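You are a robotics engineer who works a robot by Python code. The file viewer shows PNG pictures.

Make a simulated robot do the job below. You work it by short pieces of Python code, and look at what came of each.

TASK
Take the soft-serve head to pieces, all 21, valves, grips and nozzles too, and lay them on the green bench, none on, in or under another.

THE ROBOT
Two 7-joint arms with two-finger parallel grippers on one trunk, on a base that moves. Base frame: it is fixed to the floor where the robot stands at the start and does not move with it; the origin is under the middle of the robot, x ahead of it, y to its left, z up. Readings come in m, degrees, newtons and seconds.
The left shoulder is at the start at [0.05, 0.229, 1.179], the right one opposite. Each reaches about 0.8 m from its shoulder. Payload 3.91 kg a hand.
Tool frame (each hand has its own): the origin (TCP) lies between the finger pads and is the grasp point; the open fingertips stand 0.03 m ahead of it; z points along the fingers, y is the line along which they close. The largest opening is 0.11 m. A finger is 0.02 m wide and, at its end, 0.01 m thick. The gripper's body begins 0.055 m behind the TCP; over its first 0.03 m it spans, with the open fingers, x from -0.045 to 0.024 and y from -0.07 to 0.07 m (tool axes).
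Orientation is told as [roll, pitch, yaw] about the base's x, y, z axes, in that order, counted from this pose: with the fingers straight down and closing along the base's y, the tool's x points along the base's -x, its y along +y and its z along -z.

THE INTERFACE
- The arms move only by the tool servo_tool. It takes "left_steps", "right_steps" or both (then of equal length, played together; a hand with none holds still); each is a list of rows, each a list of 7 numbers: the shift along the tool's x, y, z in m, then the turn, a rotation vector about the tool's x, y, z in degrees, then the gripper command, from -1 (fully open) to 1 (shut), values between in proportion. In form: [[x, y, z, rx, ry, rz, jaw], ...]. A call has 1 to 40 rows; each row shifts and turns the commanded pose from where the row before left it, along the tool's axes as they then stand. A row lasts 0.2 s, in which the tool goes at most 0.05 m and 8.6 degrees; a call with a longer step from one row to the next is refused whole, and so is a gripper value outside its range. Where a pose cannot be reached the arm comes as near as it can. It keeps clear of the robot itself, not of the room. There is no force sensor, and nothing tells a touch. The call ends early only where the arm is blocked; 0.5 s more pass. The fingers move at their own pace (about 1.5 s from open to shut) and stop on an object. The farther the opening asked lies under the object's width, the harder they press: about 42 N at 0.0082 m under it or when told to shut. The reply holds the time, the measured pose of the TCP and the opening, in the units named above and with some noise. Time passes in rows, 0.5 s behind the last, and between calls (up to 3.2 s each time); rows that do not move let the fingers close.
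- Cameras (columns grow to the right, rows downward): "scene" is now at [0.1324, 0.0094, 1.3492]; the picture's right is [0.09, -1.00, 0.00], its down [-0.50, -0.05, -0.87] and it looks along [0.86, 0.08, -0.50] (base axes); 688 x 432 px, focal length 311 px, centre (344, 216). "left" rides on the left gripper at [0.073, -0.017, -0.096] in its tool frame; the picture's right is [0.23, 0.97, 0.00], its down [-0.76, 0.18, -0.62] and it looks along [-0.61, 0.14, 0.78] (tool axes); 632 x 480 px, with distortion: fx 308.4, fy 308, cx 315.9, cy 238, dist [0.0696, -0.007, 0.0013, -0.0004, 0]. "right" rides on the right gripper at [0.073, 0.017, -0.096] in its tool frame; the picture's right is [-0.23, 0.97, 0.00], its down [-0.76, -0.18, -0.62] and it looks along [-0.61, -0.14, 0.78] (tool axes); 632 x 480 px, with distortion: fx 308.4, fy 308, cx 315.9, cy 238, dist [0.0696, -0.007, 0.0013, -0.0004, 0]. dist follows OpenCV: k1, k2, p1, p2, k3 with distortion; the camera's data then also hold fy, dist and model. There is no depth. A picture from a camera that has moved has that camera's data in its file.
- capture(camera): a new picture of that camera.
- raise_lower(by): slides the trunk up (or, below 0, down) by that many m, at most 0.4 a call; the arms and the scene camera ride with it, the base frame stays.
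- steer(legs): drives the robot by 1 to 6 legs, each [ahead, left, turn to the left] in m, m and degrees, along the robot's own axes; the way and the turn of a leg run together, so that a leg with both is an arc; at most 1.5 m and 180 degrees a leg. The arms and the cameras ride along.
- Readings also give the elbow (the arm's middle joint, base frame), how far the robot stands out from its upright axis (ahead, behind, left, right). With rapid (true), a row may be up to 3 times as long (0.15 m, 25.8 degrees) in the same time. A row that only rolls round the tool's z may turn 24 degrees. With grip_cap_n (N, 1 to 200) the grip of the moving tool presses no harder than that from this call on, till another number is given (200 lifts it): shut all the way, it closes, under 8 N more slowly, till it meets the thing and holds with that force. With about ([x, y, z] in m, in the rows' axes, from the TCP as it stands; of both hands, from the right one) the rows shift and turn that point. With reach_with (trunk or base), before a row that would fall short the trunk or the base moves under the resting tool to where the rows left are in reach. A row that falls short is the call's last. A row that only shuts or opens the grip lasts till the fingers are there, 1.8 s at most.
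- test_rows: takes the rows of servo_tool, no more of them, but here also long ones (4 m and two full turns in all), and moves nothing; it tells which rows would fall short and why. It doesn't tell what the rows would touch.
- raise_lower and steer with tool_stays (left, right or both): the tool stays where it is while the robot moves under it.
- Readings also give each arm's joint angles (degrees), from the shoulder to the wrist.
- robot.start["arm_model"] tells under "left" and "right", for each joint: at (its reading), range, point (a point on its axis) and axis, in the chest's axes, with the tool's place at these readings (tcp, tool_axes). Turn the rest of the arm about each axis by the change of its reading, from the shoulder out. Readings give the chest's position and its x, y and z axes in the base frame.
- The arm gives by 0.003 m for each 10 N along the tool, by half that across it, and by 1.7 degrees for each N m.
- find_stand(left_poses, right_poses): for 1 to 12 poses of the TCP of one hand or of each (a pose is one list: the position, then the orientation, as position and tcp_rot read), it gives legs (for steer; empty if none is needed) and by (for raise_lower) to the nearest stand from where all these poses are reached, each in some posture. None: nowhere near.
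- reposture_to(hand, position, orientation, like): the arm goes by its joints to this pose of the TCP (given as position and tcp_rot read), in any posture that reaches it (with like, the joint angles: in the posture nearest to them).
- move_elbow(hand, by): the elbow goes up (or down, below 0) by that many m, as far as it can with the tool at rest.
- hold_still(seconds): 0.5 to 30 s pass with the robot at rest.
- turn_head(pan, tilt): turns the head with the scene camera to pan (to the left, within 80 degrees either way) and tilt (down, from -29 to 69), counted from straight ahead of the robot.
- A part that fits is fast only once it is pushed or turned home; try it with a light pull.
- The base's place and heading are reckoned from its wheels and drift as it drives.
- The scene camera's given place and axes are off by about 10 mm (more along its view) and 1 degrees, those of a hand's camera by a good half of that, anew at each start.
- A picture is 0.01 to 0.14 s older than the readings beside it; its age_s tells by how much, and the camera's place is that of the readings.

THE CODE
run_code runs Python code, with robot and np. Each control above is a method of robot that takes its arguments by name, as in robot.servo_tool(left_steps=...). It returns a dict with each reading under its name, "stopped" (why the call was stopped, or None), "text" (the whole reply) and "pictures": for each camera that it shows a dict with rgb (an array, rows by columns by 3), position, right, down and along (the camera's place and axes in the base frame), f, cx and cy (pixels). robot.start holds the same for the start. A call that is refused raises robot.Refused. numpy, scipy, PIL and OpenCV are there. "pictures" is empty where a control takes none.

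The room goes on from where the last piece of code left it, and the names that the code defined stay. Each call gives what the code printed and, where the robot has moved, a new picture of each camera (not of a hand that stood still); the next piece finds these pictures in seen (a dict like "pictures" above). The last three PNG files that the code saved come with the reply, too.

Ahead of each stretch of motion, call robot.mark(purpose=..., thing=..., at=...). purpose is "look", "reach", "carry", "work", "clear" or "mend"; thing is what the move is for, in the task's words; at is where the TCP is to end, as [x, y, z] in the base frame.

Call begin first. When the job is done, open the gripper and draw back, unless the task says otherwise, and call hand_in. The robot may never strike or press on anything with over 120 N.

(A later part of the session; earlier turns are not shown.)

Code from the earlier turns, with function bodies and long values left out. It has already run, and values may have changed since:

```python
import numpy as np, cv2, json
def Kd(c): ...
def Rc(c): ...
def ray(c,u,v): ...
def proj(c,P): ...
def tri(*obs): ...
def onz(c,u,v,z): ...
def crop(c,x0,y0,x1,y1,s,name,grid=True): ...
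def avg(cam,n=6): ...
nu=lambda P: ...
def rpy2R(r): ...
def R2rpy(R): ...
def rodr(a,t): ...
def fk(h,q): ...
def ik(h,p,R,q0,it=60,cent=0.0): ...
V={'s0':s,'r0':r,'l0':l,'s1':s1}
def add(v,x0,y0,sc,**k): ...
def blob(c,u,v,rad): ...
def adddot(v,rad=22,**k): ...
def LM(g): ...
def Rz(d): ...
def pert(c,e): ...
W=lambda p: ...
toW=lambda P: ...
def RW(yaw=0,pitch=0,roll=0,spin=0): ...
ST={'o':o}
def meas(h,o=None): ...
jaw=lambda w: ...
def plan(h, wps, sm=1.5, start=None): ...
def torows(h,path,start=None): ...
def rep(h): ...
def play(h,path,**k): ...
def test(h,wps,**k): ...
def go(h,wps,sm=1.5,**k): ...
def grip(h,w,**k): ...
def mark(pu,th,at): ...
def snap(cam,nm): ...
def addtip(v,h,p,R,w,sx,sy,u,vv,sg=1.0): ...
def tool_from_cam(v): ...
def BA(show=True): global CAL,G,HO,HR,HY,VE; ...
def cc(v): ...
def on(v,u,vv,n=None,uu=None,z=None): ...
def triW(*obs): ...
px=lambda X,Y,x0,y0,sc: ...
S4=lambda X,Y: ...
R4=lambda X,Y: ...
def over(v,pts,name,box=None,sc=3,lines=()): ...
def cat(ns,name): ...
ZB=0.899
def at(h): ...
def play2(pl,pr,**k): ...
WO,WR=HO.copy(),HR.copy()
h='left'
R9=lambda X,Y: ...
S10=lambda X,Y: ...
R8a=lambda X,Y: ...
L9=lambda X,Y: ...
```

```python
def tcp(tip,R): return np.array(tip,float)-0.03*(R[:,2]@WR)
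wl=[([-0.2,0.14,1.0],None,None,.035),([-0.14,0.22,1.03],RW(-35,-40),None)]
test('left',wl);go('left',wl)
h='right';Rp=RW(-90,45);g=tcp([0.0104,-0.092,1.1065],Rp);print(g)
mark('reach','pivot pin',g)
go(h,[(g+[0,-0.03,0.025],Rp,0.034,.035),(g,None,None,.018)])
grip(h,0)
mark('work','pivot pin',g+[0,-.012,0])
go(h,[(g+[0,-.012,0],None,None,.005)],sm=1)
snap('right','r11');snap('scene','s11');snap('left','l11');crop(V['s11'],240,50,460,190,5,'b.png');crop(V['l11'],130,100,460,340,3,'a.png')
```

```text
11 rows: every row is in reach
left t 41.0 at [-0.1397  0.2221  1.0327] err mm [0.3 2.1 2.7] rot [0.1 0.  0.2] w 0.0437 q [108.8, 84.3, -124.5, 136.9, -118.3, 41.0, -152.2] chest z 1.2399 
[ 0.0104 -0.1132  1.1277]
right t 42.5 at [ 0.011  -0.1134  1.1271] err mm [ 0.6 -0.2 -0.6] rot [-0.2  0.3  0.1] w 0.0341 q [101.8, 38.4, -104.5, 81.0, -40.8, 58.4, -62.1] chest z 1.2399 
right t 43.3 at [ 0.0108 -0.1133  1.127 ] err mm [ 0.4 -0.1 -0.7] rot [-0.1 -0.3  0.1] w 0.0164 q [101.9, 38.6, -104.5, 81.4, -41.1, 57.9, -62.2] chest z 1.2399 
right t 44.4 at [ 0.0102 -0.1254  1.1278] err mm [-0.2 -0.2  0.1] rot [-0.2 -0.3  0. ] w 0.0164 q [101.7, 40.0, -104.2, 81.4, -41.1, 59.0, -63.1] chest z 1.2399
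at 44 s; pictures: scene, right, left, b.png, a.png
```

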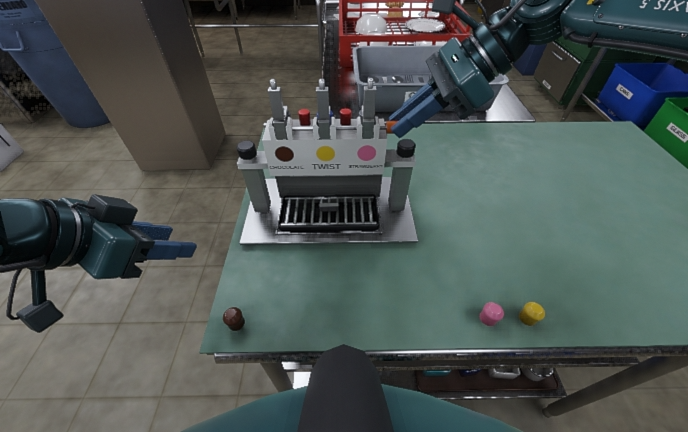

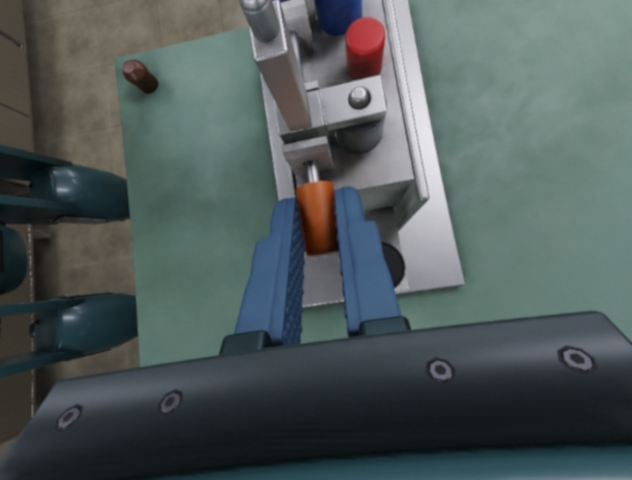

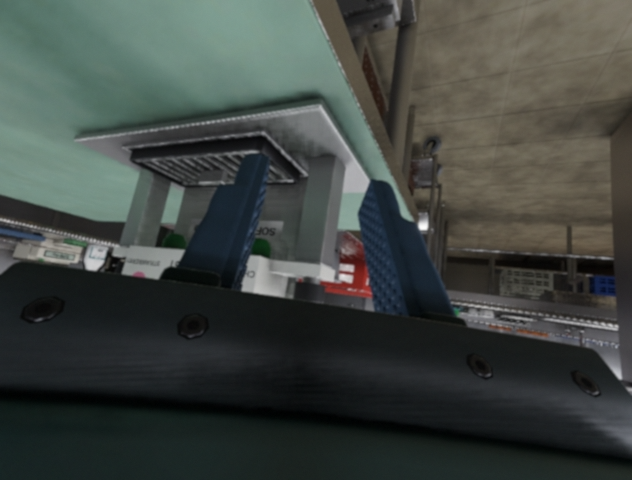

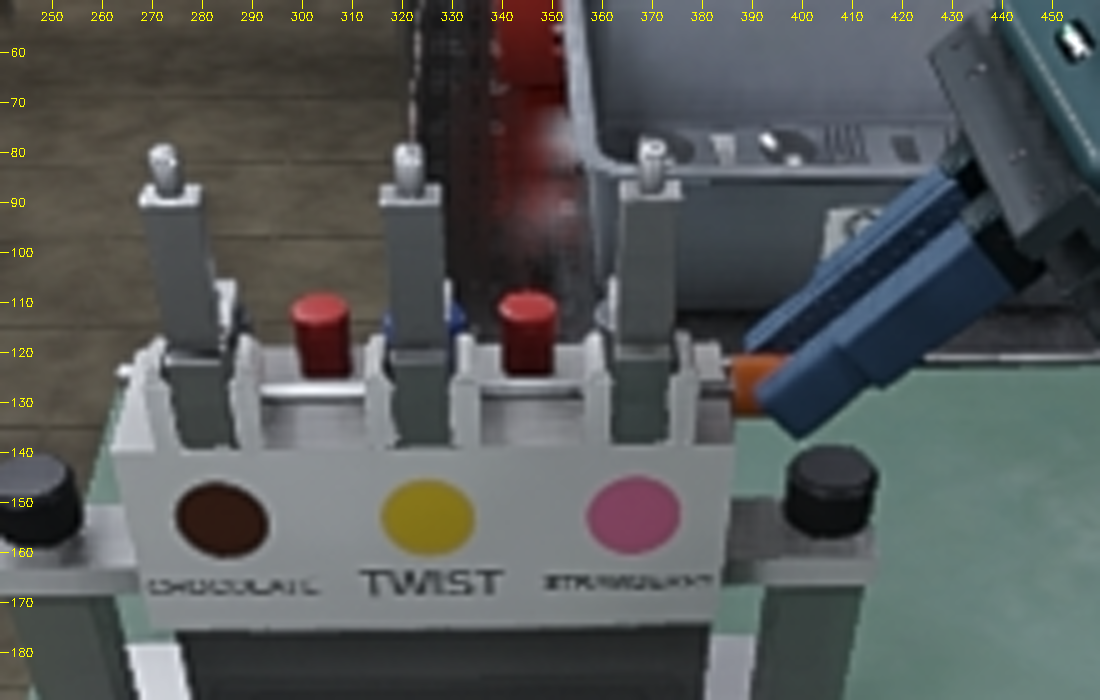

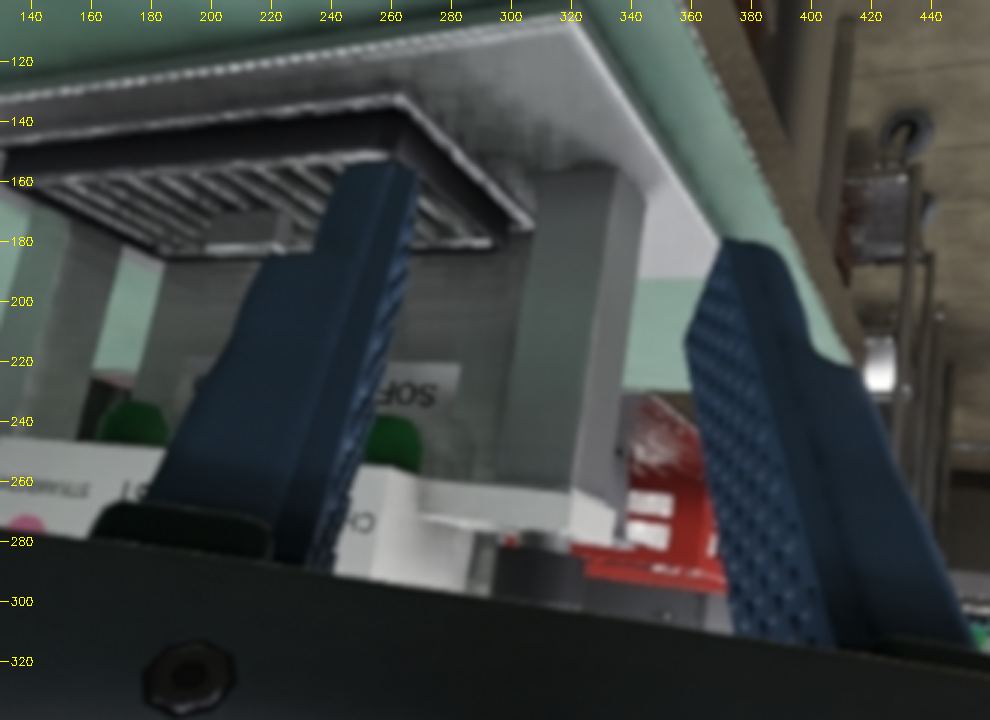

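```python
Rl=RW(-180,45);pl=tcp([0.085,-0.58,ZB+0.009-0.0012],Rl);print(pl)
wp=[(g+[0,-.185,0],None,None,.022)]
go(h,wp,sm=1)
snap('right','r12');snap('scene','s12');crop(V['s12'],240,50,560,190,4,'b.png')
wp=[(g+[0.005,-.24,0.0],None,None),(pl+[0,0,0.05],Rl,None),(pl+[0,0,0.02],None,None,.025)]
test(h,wp)
```

```text
[ 0.0638 -0.58    0.928 ]
right t 46.7 at [ 0.0104 -0.298   1.127 ] err mm [ 0.   0.2 -0.7] rot [-0.2 -0.2 -0. ] w 0.0164 q [100.9, 54.5, -103.7, 70.6, -38.4, 77.4, -80.9] chest z 1.2398 
16 rows: every row is in reach
at 47 s; pictures: scene, right, b.png
```

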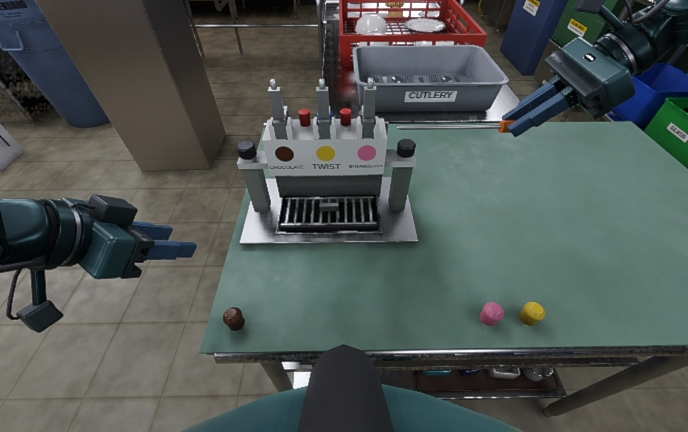

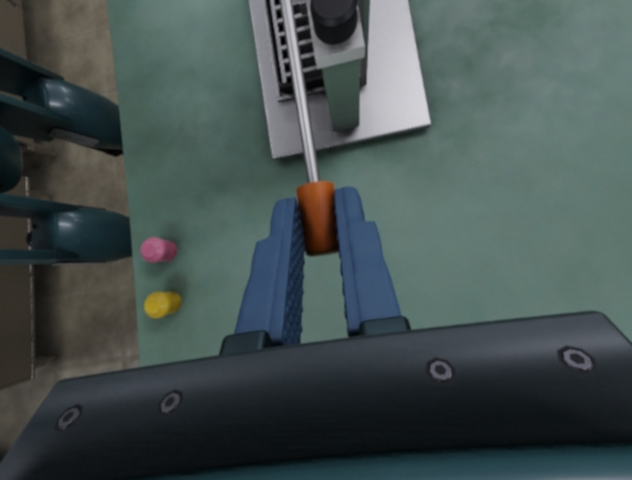

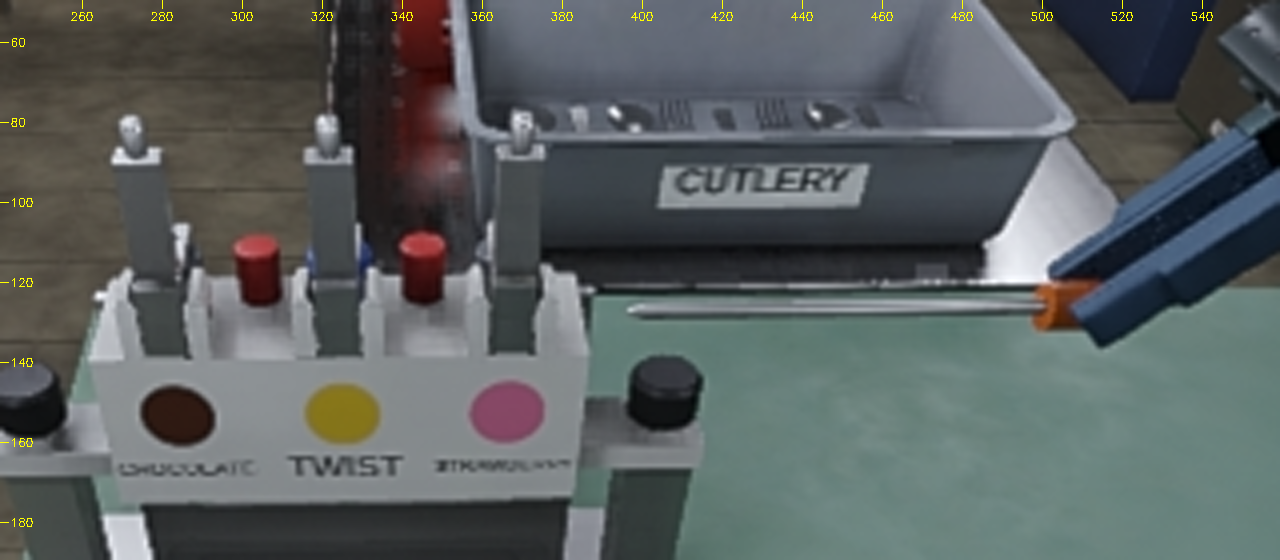

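```python
Rl=RW(-180,43.5);pl=tcp([0.085,-0.58,ZB+0.009-0.0012],Rl)
mark('carry','pivot pin',pl)
go(h,[(g+[0.005,-.24,0.0],None,None),(pl+[0,0,0.05],Rl,None),(pl+[0,0,0.012],None,None,.025),(pl+[0,0,-0.0005],None,None,.005)])
snap('right','r13');snap('scene','s13');crop(V['s13'],480,120,688,290,5,'b.png')
```

```text
right t 50.6 at [ 0.0634 -0.5803  0.928 ] err mm [-1.  -0.3 -0.1] rot [ 0.1 -0.2  0.2] w 0.0164 q [83.4, 62.7, -118.5, 57.1, -49.9, 17.8, -28.4] chest z 1.239
at 51 s; pictures: scene, right, b.png
```

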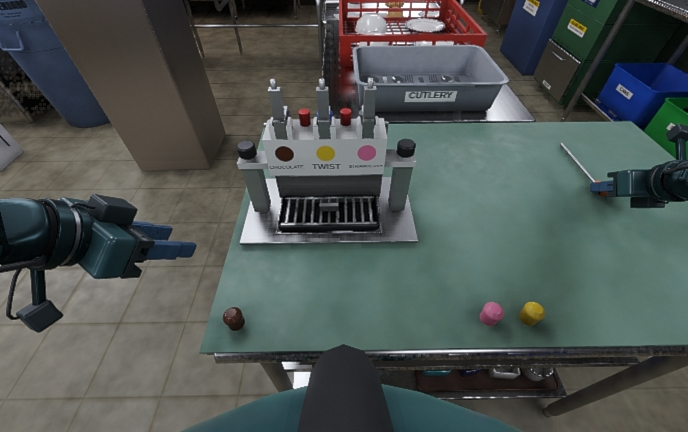

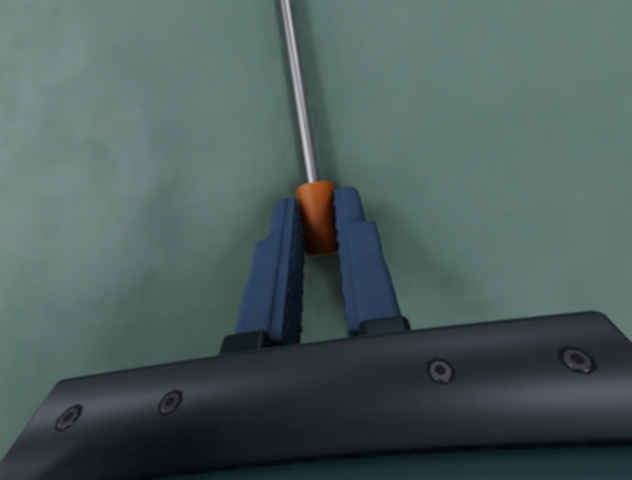

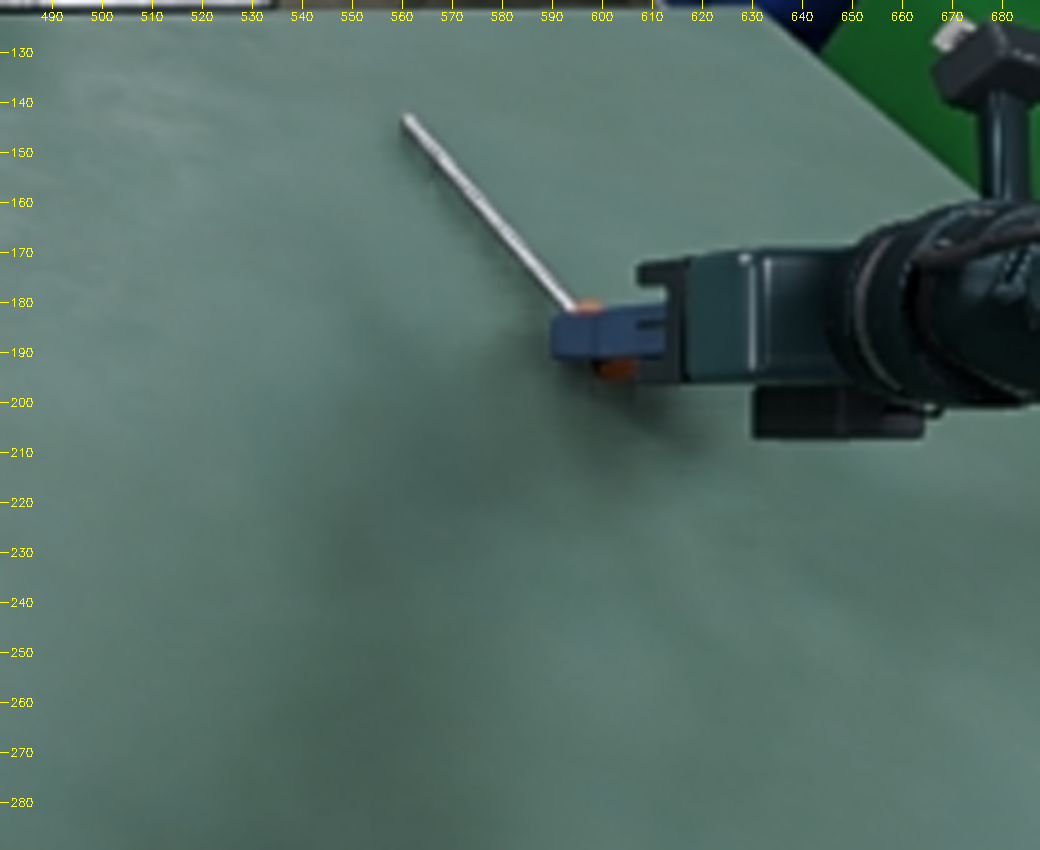

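```python
mark('clear','pivot pin',pl+[0,-0.0,0.06])
grip(h,0.028)
Rg=RW(-90,60)
def lever_g(u): return tcp([0.0105,u+0.001,1.150],Rg)
g=lever_g(-0.065)
mark('reach','right lever',g)
wp=[(pl+[-0.02,0,0.05],None,None,.025),(g+[0,-0.10,0.02],Rg,0.032),(g+[0,-0.03,0.008],None,None,.03)]
test(h,wp);go(h,wp)
snap('right','r14');snap('scene','s14');crop(V['s14'],480,120,688,290,5,'b.png')
def box(n0,n1,u0,u1,z0,z1):
    a=[[n0,u0,z0],[n1,u0,z0],[n1,u1,z0],[n0,u1,z0],[n0,u0,z0]];b=[[p[0],p[1],z1] for p in a]
    return [np.array(a),np.array(b)]+[np.array([p,q]) for p,q in zip(a[:4],b[:4])]
over('r14',[(0.0101,u,1.181) for u in(-.065,0,.065)],'a.png',(220,40,460,280),4,box(.0055,.0155,-.073,-.057,1.123,1.168))
```

```text
right t 51.1 at [ 0.0636 -0.5793  0.9289] err mm [-0.8  0.7  0.8] rot [ 0.1 -0.3  0.2] w 0.0285 q [83.3, 62.7, -118.5, 57.3, -50.0, 17.5, -28.3] chest z 1.239 
18 rows: every row is in reach
right t 55.1 at [ 0.009  -0.1201  1.1731] err mm [-1.5 -0.1  0.1] rot [ 0. -0. -0.] w 0.0323 q [97.2, 43.4, -95.8, 80.8, -30.6, 58.5, -69.3] chest z 1.2383
at 55 s; pictures: scene, right, b.png, a.png
```

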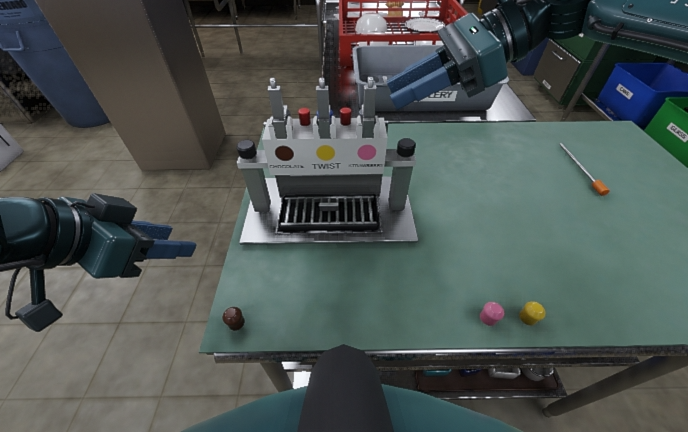

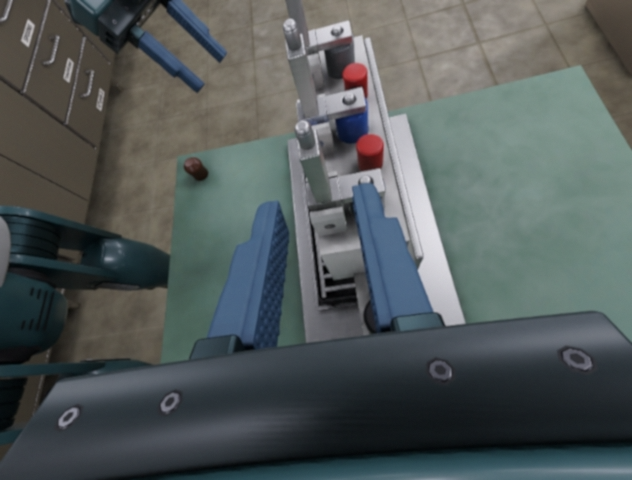

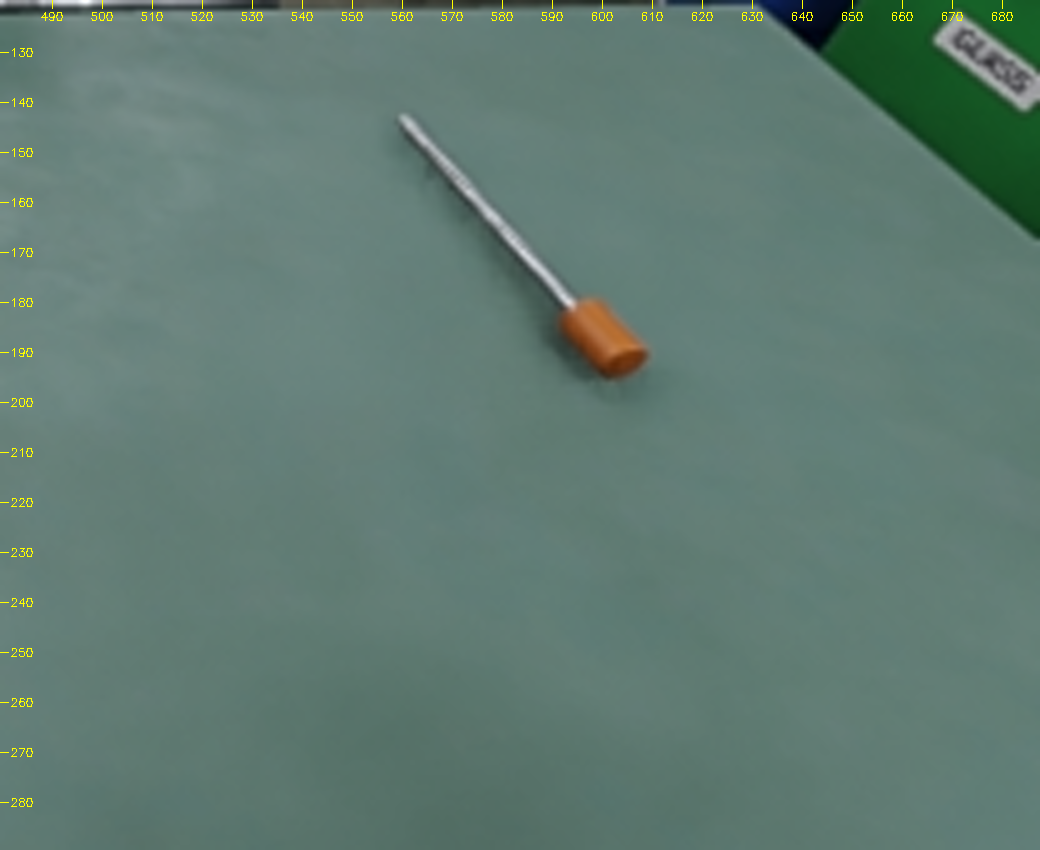

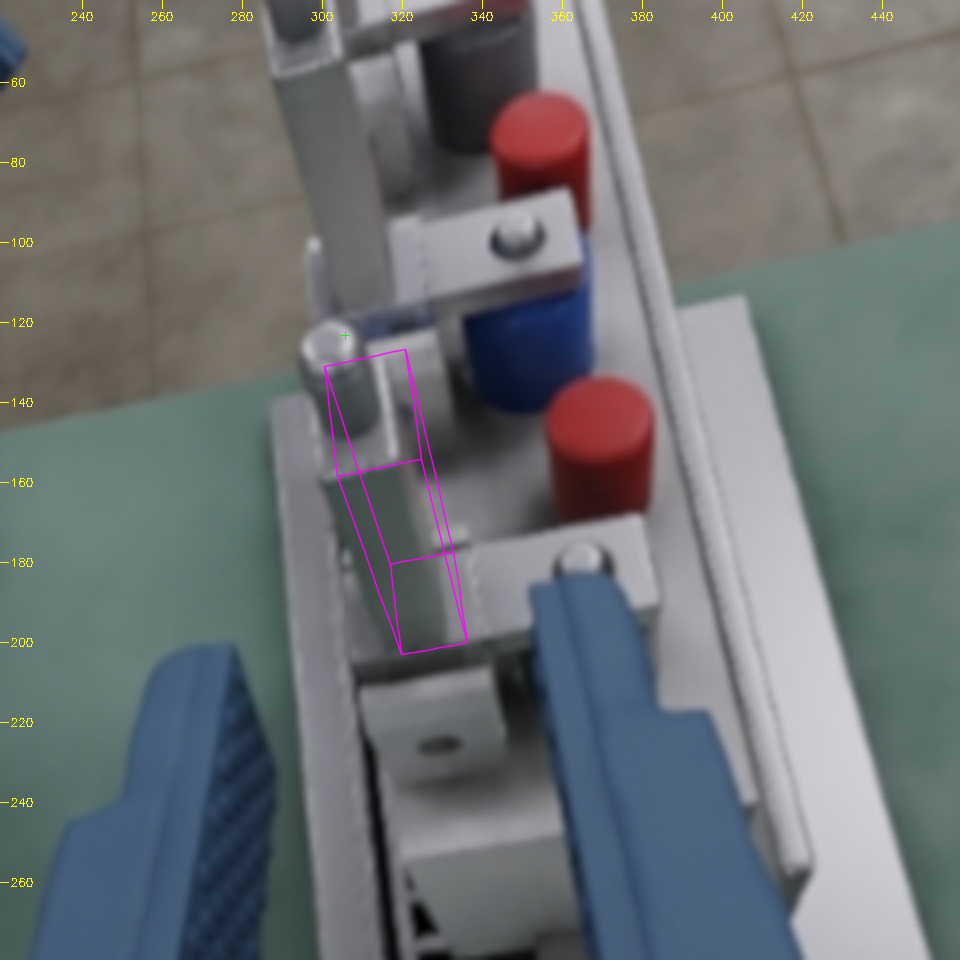

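```python
def lever_g(u): return tcp([0.0101,u+0.001,1.150],Rg)
g=lever_g(-0.065)
go(h,[(g,None,0.028,.016)],sm=1)
grip(h,0)
mark('work','right lever',g+[0,0,.04])
go(h,[(g+[0,0,.012],None,None,.008),(g+[0,0,.04],None,None,.018)],sm=1)
snap('right','r15');snap('scene','s15');crop(V['s15'],280,30,460,170,6,'b.png')
Rd=RW(-90,-30);pl=tcp([-0.14,-0.49,ZB+0.007],Rd)
wp=[(g+[-0.04,-0.10,0.05],None,None),(pl+[0,0,0.07],Rd,None),(pl+[0,0,0.012],None,None,.03),(pl,None,None,.005)]
test(h,wp)
```

```text
right t 56.1 at [ 0.0091 -0.0886  1.1653] err mm [-1.   1.3  0.3] rot [ 0. -0. -0.] w 0.0283 q [96.2, 40.1, -95.9, 81.2, -31.7, 54.9, -67.7] chest z 1.2383 
right t 56.9 at [ 0.0099 -0.0912  1.1646] err mm [-0.2 -1.2 -0.4] rot [ 0. -0. -0.] w 0.0091 q [96.2, 40.2, -95.8, 81.2, -31.8, 54.9, -67.7] chest z 1.2383 
right t 58.3 at [ 0.0108 -0.0906  1.2048] err mm [ 0.7 -0.7 -0.2] rot [-0.1  0.1  0.2] w 0.0091 q [100.0, 39.7, -94.5, 80.1, -31.6, 58.0, -64.0] chest z 1.2383 
20 rows: every row is in reach
at 58 s; pictures: scene, right, b.png
```

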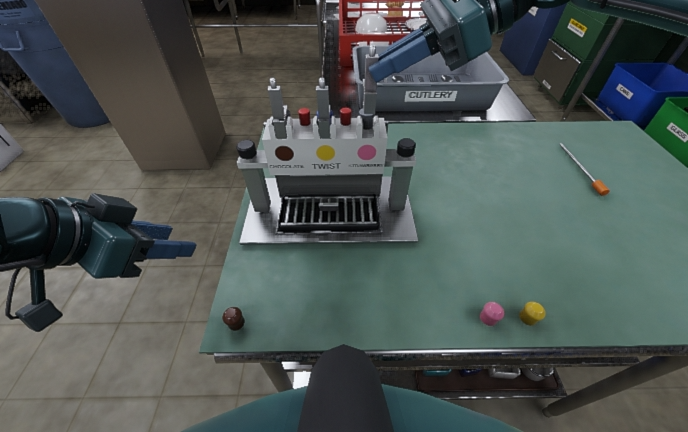

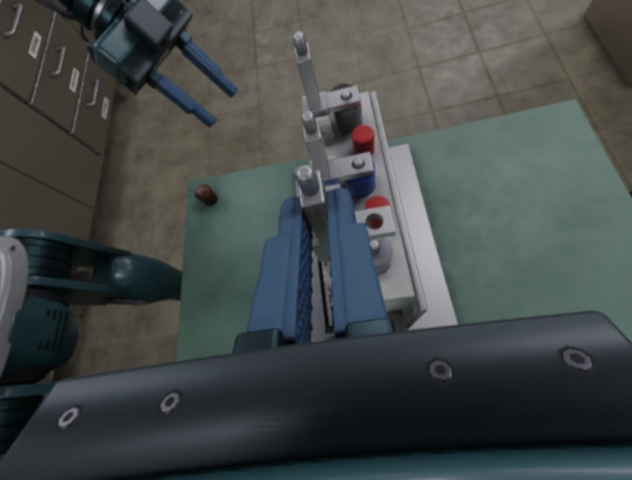

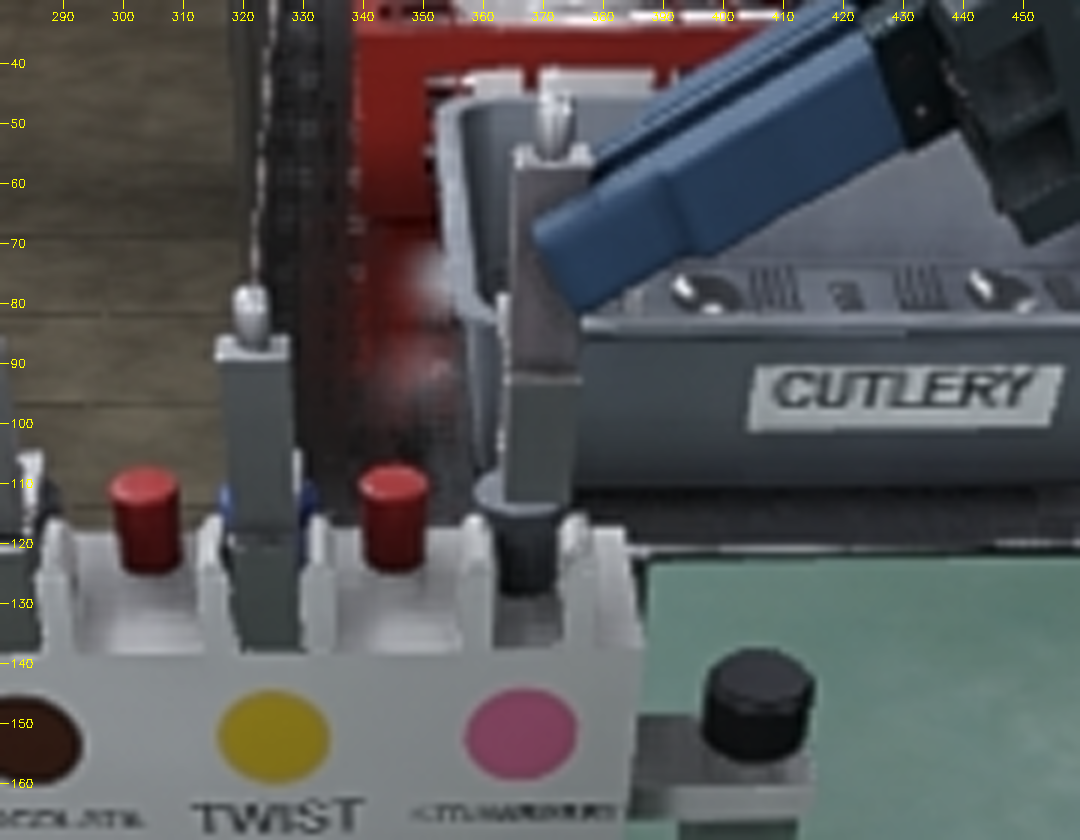

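```python
mark('carry','right lever',pl)
go(h,wp)
snap('right','r16');snap('scene','s16');crop(V['s16'],480,200,688,340,5,'b.png')
```

```text
right t 62.6 at [-0.1416 -0.4744  0.9336] err mm [-1.6  0.6  1.6] rot [-0.1 -0.2 -0.1] w 0.0091 q [95.1, 69.8, -123.2, 108.6, -120.6, 83.6, -42.7] chest z 1.2396
at 63 s; pictures: scene, right, b.png
```

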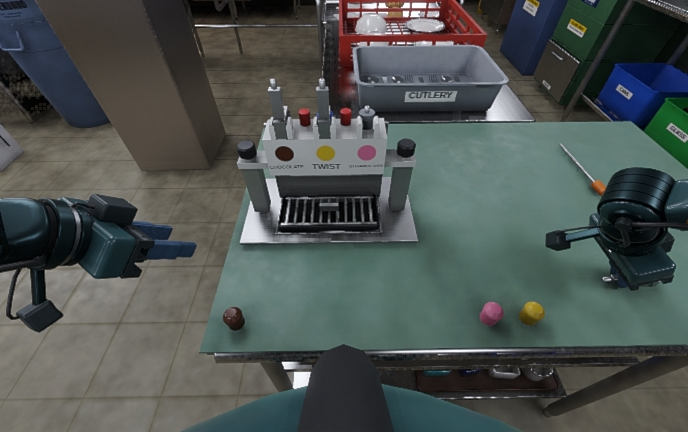

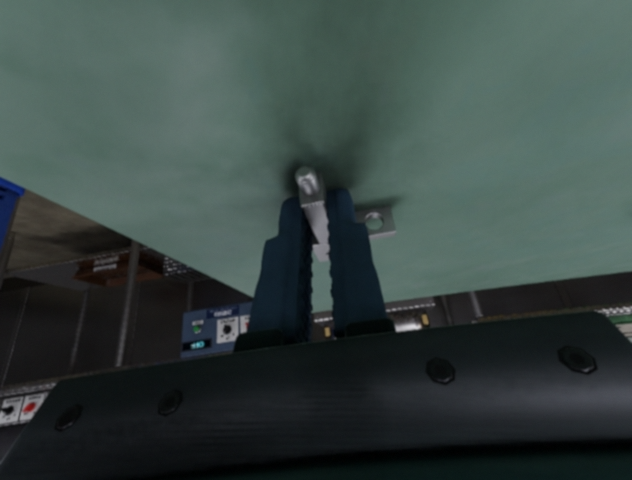

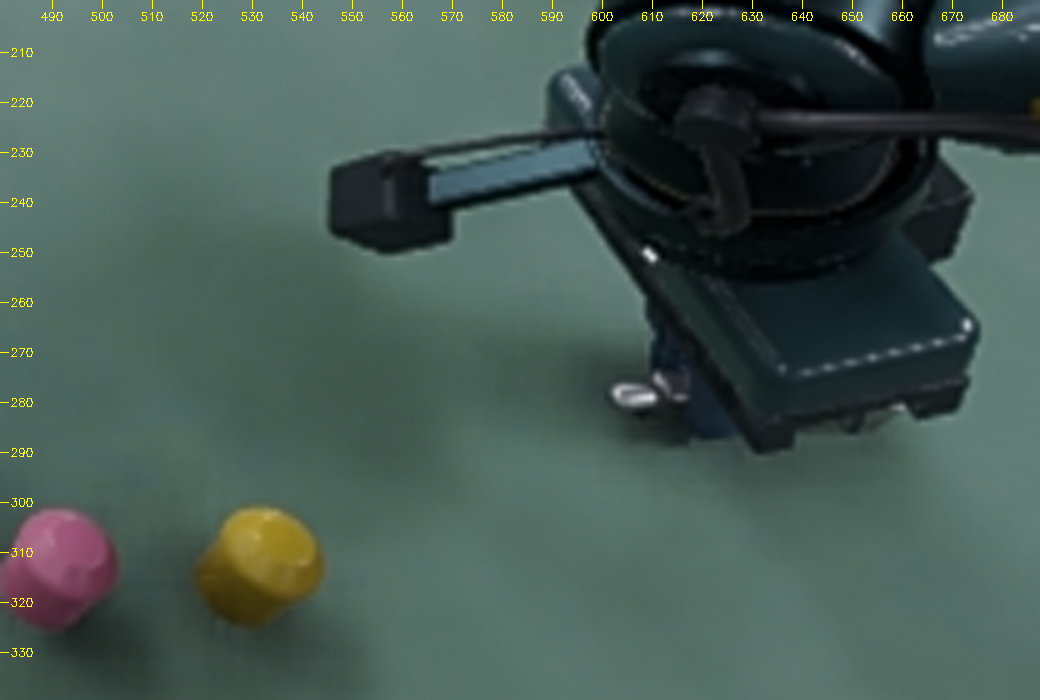

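```python
def lever_pick(u,nm,prev):
    global g,pl
    mark('clear',prev,pl+[0,0.01,0.06]);grip(h,0.026)
    g=lever_g(u);mark('reach',nm,g)
    wp=[(pl+[0,0.015,0.06],None,None,.03),(g+[0,-0.11,0.025],Rg,0.028),(g+[0,-0.03,0.008],None,None,.035),(g,None,None,.014)]
    t=test(h,wp);assert 'every row' in t['text'];go(h,wp)
    grip(h,0);assert 0.007<ST['o']['right_width']<0.012
    mark('work',nm,g+[0,0,.04])
    go(h,[(g+[0,0,.012],None,None,.008),(g+[0,0,.04],None,None,.018)],sm=1)
lever_pick(0,'middle lever','right lever')
snap('right','r17');snap('scene','s17');crop(V['s17'],250,30,430,170,6,'b.png')
```

```text
right t 63.3 at [-0.1415 -0.4752  0.9315] err mm [-1.5 -0.2 -0.5] rot [-0.1 -0.1 -0.2] w 0.0261 q [94.7, 69.6, -123.3, 108.5, -120.8, 83.3, -42.4] chest z 1.2394 
20 rows: every row is in reach
right t 67.8 at [ 0.0108 -0.0247  1.1643] err mm [ 0.7  0.3 -0.7] rot [-0.3  0.1  0.1] w 0.0273 q [89.6, 31.8, -86.0, 79.8, -44.2, 52.7, -57.3] chest z 1.2418 
right t 68.5 at [ 0.0111 -0.0248  1.1645] err mm [ 1.   0.2 -0.5] rot [-0.  -0.   0.2] w 0.0091 q [90.6, 32.0, -87.6, 79.8, -42.3, 51.9, -58.5] chest z 1.2413 
right t 69.9 at [ 0.0091 -0.0244  1.2045] err mm [-1.   0.6 -0.5] rot [-0.2  0.1  0.3] w 0.0091 q [94.5, 31.4, -86.3, 78.8, -41.8, 54.9, -55.0] chest z 1.2413
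at 70 s; pictures: scene, right, b.png
```

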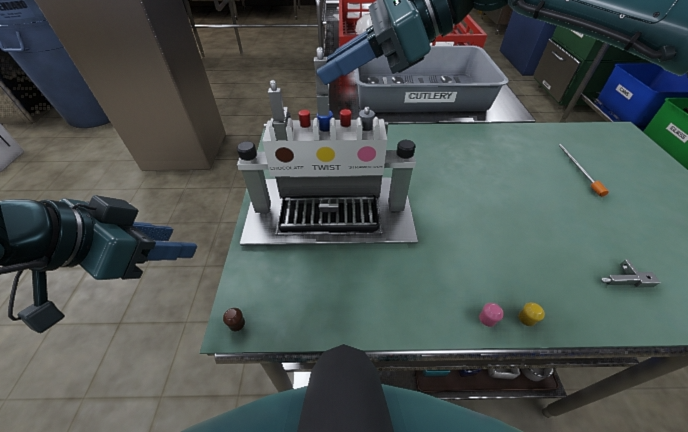

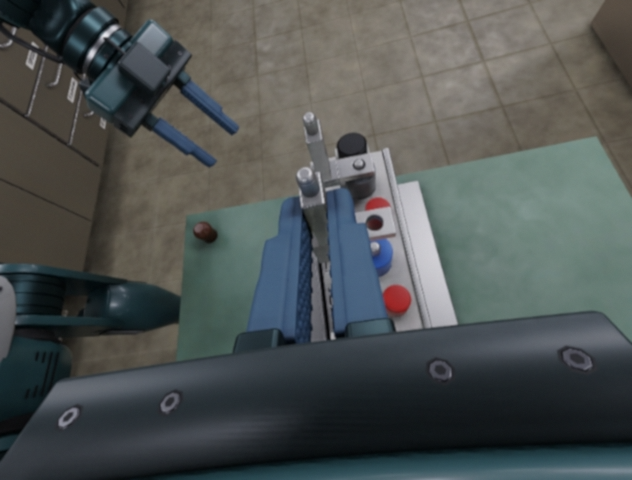

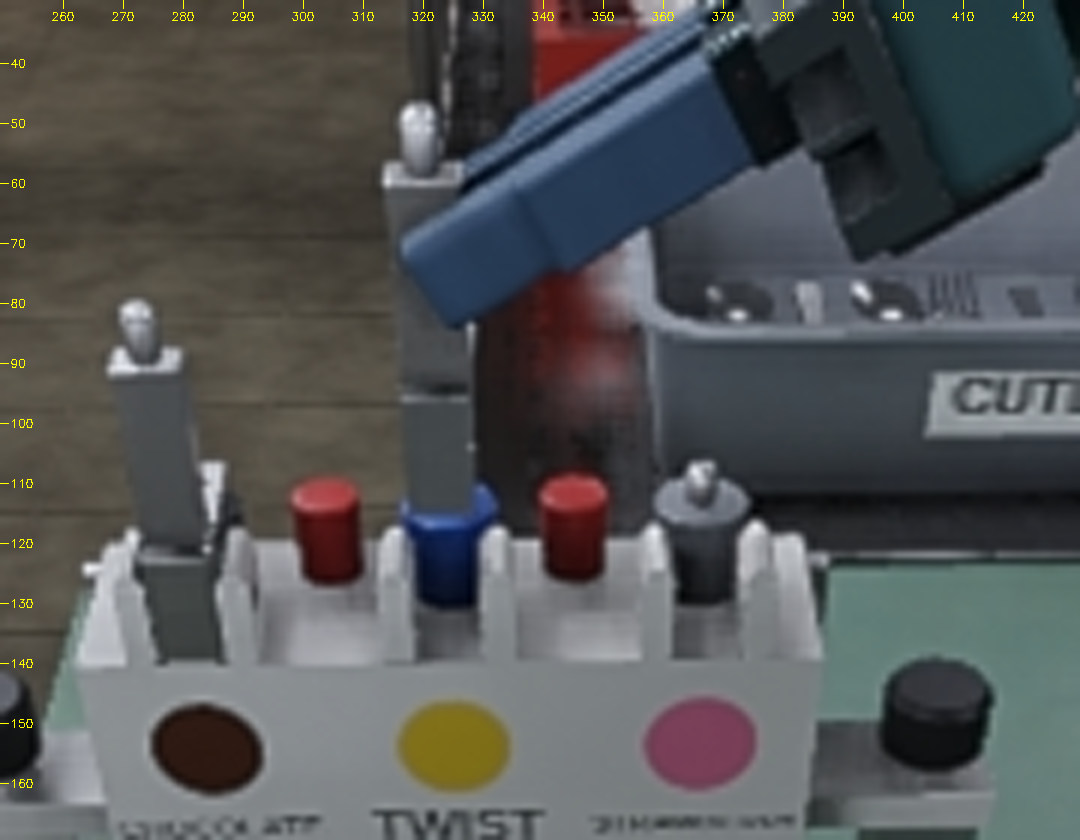

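```python
def lever_put(u,nm):
    global pl
    pl=tcp([-0.14,u,ZB+0.007],Rd);mark('carry',nm,pl)
    wp=[([-0.045,-0.19,1.215],None,None),(pl+[0,0,0.07],Rd,None),(pl+[0,0,0.012],None,None,.03),(pl,None,None,.005)]
    t=test(h,wp);assert 'every row' in t['text'];go(h,wp)
lever_put(-0.37,'middle lever')
lever_pick(0.065,'left lever','middle lever')
snap('right','r18');snap('scene','s18');crop(V['s18'],240,30,420,170,6,'b.png')
```

```text
22 rows: every row is in reach
right t 74.5 at [-0.1404 -0.3554  0.9341] err mm [-0.4 -0.4  2.1] rot [-0.   0.  -0.1] w 0.0091 q [90.9, 53.2, -119.2, 113.4, -114.8, 91.0, -24.1] chest z 1.2394 
right t 75.3 at [-0.1399 -0.3551  0.9322] err mm [ 0.1 -0.1  0.2] rot [-0.   0.  -0.1] w 0.0261 q [90.7, 53.1, -119.3, 113.3, -115.0, 90.9, -23.9] chest z 1.2393 
20 rows: every row is in reach
right t 79.8 at [0.0099 0.0417 1.1649] err mm [-0.2  1.7 -0.1] rot [-0.3  0.1  0.1] w 0.0272 q [87.6, 22.0, -81.5, 75.3, -52.3, 51.4, -50.0] chest z 1.2353 
right t 80.5 at [0.0096 0.0417 1.1649] err mm [-0.5  1.7 -0.1] rot [-0.3  0.1  0.2] w 0.0093 q [87.6, 22.0, -81.4, 75.4, -52.3, 51.4, -50.0] chest z 1.2353 
right t 81.8 at [0.0104 0.0406 1.2046] err mm [ 0.3  0.6 -0.4] rot [-0.3  0.1  0.2] w 0.0093 q [91.5, 21.5, -80.0, 74.2, -51.4, 54.4, -47.2] chest z 1.2353
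at 82 s; pictures: scene, right, b.png
```

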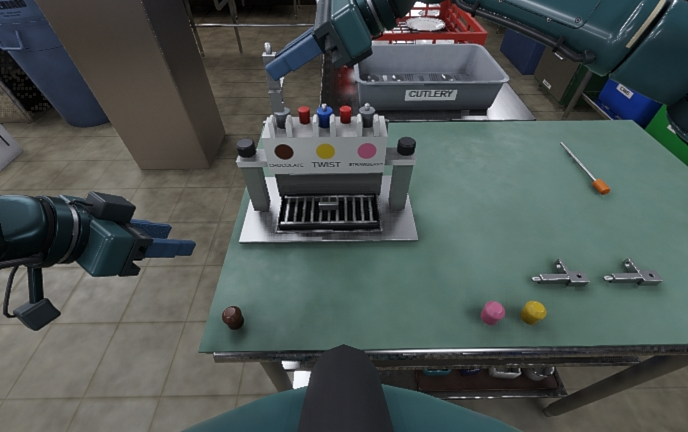

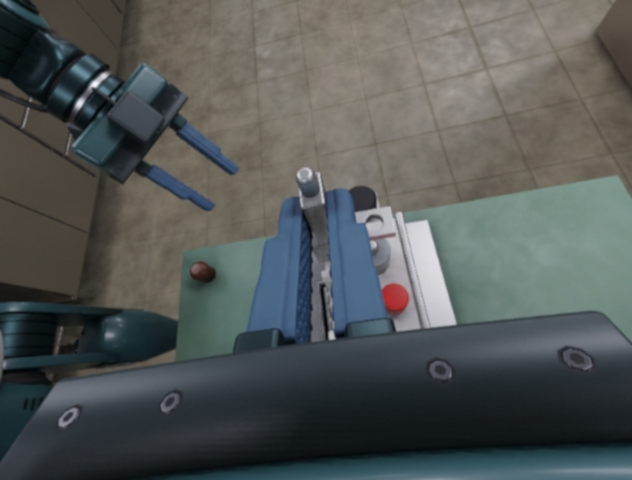

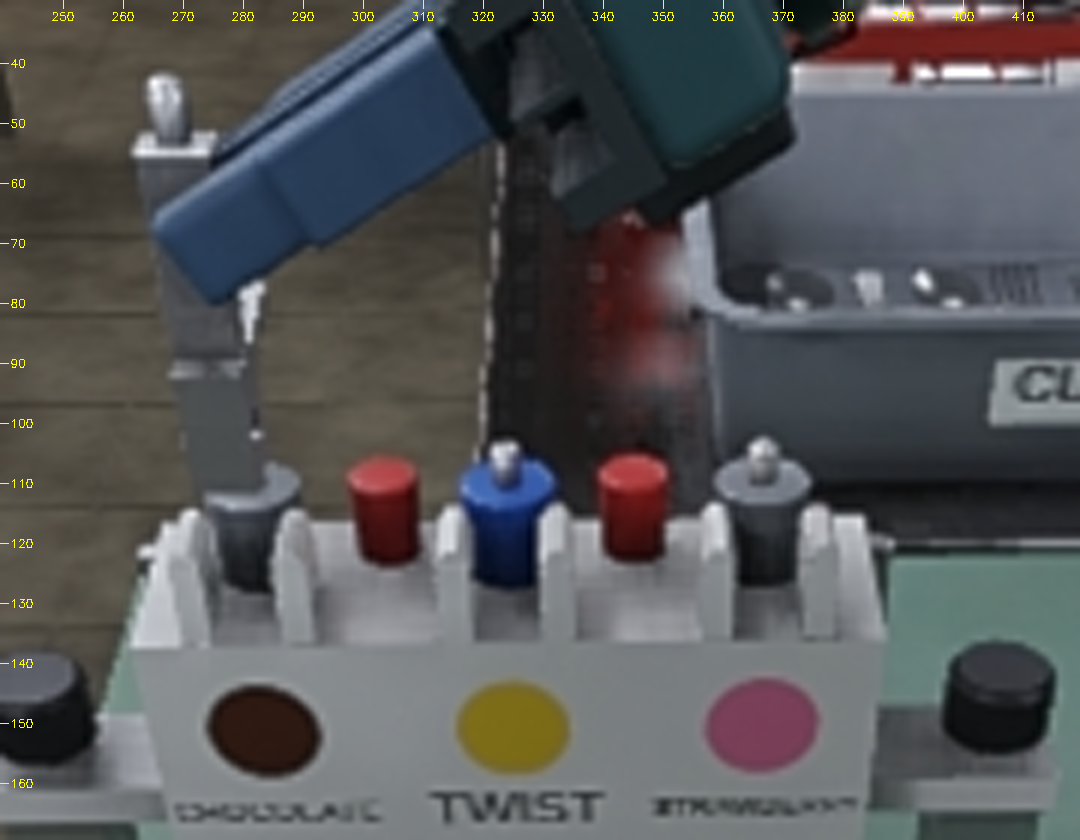

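```python
S18=lambda X,Y:px(X,Y,240,30,6);S5=lambda X,Y:px(X,Y,290,20,6);S17=lambda X,Y:px(X,Y,250,30,6)
print('finger front view',[on('s5',*S5(*p),n=0.001).round(4) for p in [(382,365),(430,365),(380,237),(366,232),(363,20),(436,20),(556,362),(603,362),(609,232),(631,226),(646,20),(566,20)]])
print('finger side view',[on('s17',*S17(*p),n=-0.006).round(4) for p in [(400,255),(450,327),(512,192),(556,268),(700,62),(752,166)]],at('right'))
print('valve R',on('s18',*S18(714,482),n=.036),on('s18',*S18(811,482),n=.036),'C',on('s18',*S18(459,485),n=.036),on('s18',*S18(556,485),n=.036))
print('plug R',on('s18',*S18(598,468),n=.0434),on('s18',*S18(669,468),n=.0434),'L',on('s18',*S18(347,472),n=.0434),on('s18',*S18(419,472),n=.0434))
print('cheeks',[on('s18',*S18(*p),n=0).round(4) for p in [(443,644),(471,644),(542,643),(571,643),(702,641),(730,641),(802,640),(832,640),(440,545),(570,545)]])
R14=lambda X,Y:px(X,Y,220,40,4)
print('cheek R',[on('r14',*R14(*p),uu=-.081).round(4) for p in [(360,700),(492,682),(505,765),(380,785),(438,745)]])
print('valve C',triW(('r14',*R14(517,232)),('s18',*S18(505,448))),'plugR',triW(('r14',*R14(600,420)),('s18',*S18(633,467))))
crop(V['r17'],330,120,440,320,5,'a.png');crop(V['r18'],330,170,440,330,6,'c.png');cat(['a.png','c.png'],'d.png')
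```

```text
finger front view [array([ 0.001 , -0.042 ,  1.1839]), array([ 0.001 , -0.0525,  1.1838]), array([ 0.001 , -0.0411,  1.2106]), array([ 0.001 , -0.0381,  1.2117]), array([ 0.001 , -0.0371,  1.2505]), array([ 0.001 , -0.0511,  1.2503]), array([ 0.001 , -0.08  ,  1.1842]), array([ 0.001 , -0.0902,  1.184 ]), array([ 0.001 , -0.0886,  1.2112]), array([ 0.001 , -0.093 ,  1.2123]), array([ 0.001 , -0.0915,  1.25  ]), array([ 0.001 , -0.0761,  1.2501])]
finger side view [array([-0.006 ,  0.0051,  1.199 ]), array([-0.006 , -0.0046,  1.1836]), array([-0.006 , -0.0187,  1.2115]), array([-0.006 , -0.0276,  1.196 ]), array([-0.006 , -0.0561,  1.2356]), array([-0.006 , -0.0676,  1.2161])] [0.0101 0.04   1.205 ]
valve R [ 0.036  -0.0525  1.1178] [ 0.036  -0.0773  1.1174] C [0.036  0.0126 1.1178] [ 0.036  -0.0121  1.1174]
plug R [ 0.0434 -0.0229  1.1179] [ 0.0434 -0.0412  1.1177] L [0.0434 0.0417 1.1176] [0.0434 0.0232 1.1174]
cheeks [array([0.    , 0.0167, 1.0945]), array([-0.    ,  0.0096,  1.0944]), array([ 0.    , -0.0082,  1.0945]), array([ 0.    , -0.0155,  1.0944]), array([ 0.    , -0.0484,  1.0945]), array([ 0.    , -0.0555,  1.0944]), array([ 0.    , -0.0736,  1.0944]), array([ 0.    , -0.0812,  1.0943]), array([0.    , 0.0153, 1.1222]), array([-0.    , -0.016 ,  1.1218])]
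cheek R [array([-0.001 , -0.081 ,  1.1263]), array([ 0.0183, -0.081 ,  1.1245]), array([ 0.0174, -0.081 ,  1.093 ]), array([-0.0041, -0.081 ,  1.0936]), array([ 0.0077, -0.081 ,  1.1058])]
valve C (array([ 0.0342, -0.0006,  1.1275]), [array([ 0.4, -2.3]), array([0.6, 0.7])]) plugR (array([ 0.0423, -0.0329,  1.1176]), [array([ 0.4, -2.2]), array([0.7, 0.6])])
at 82 s; pictures: d.png
```

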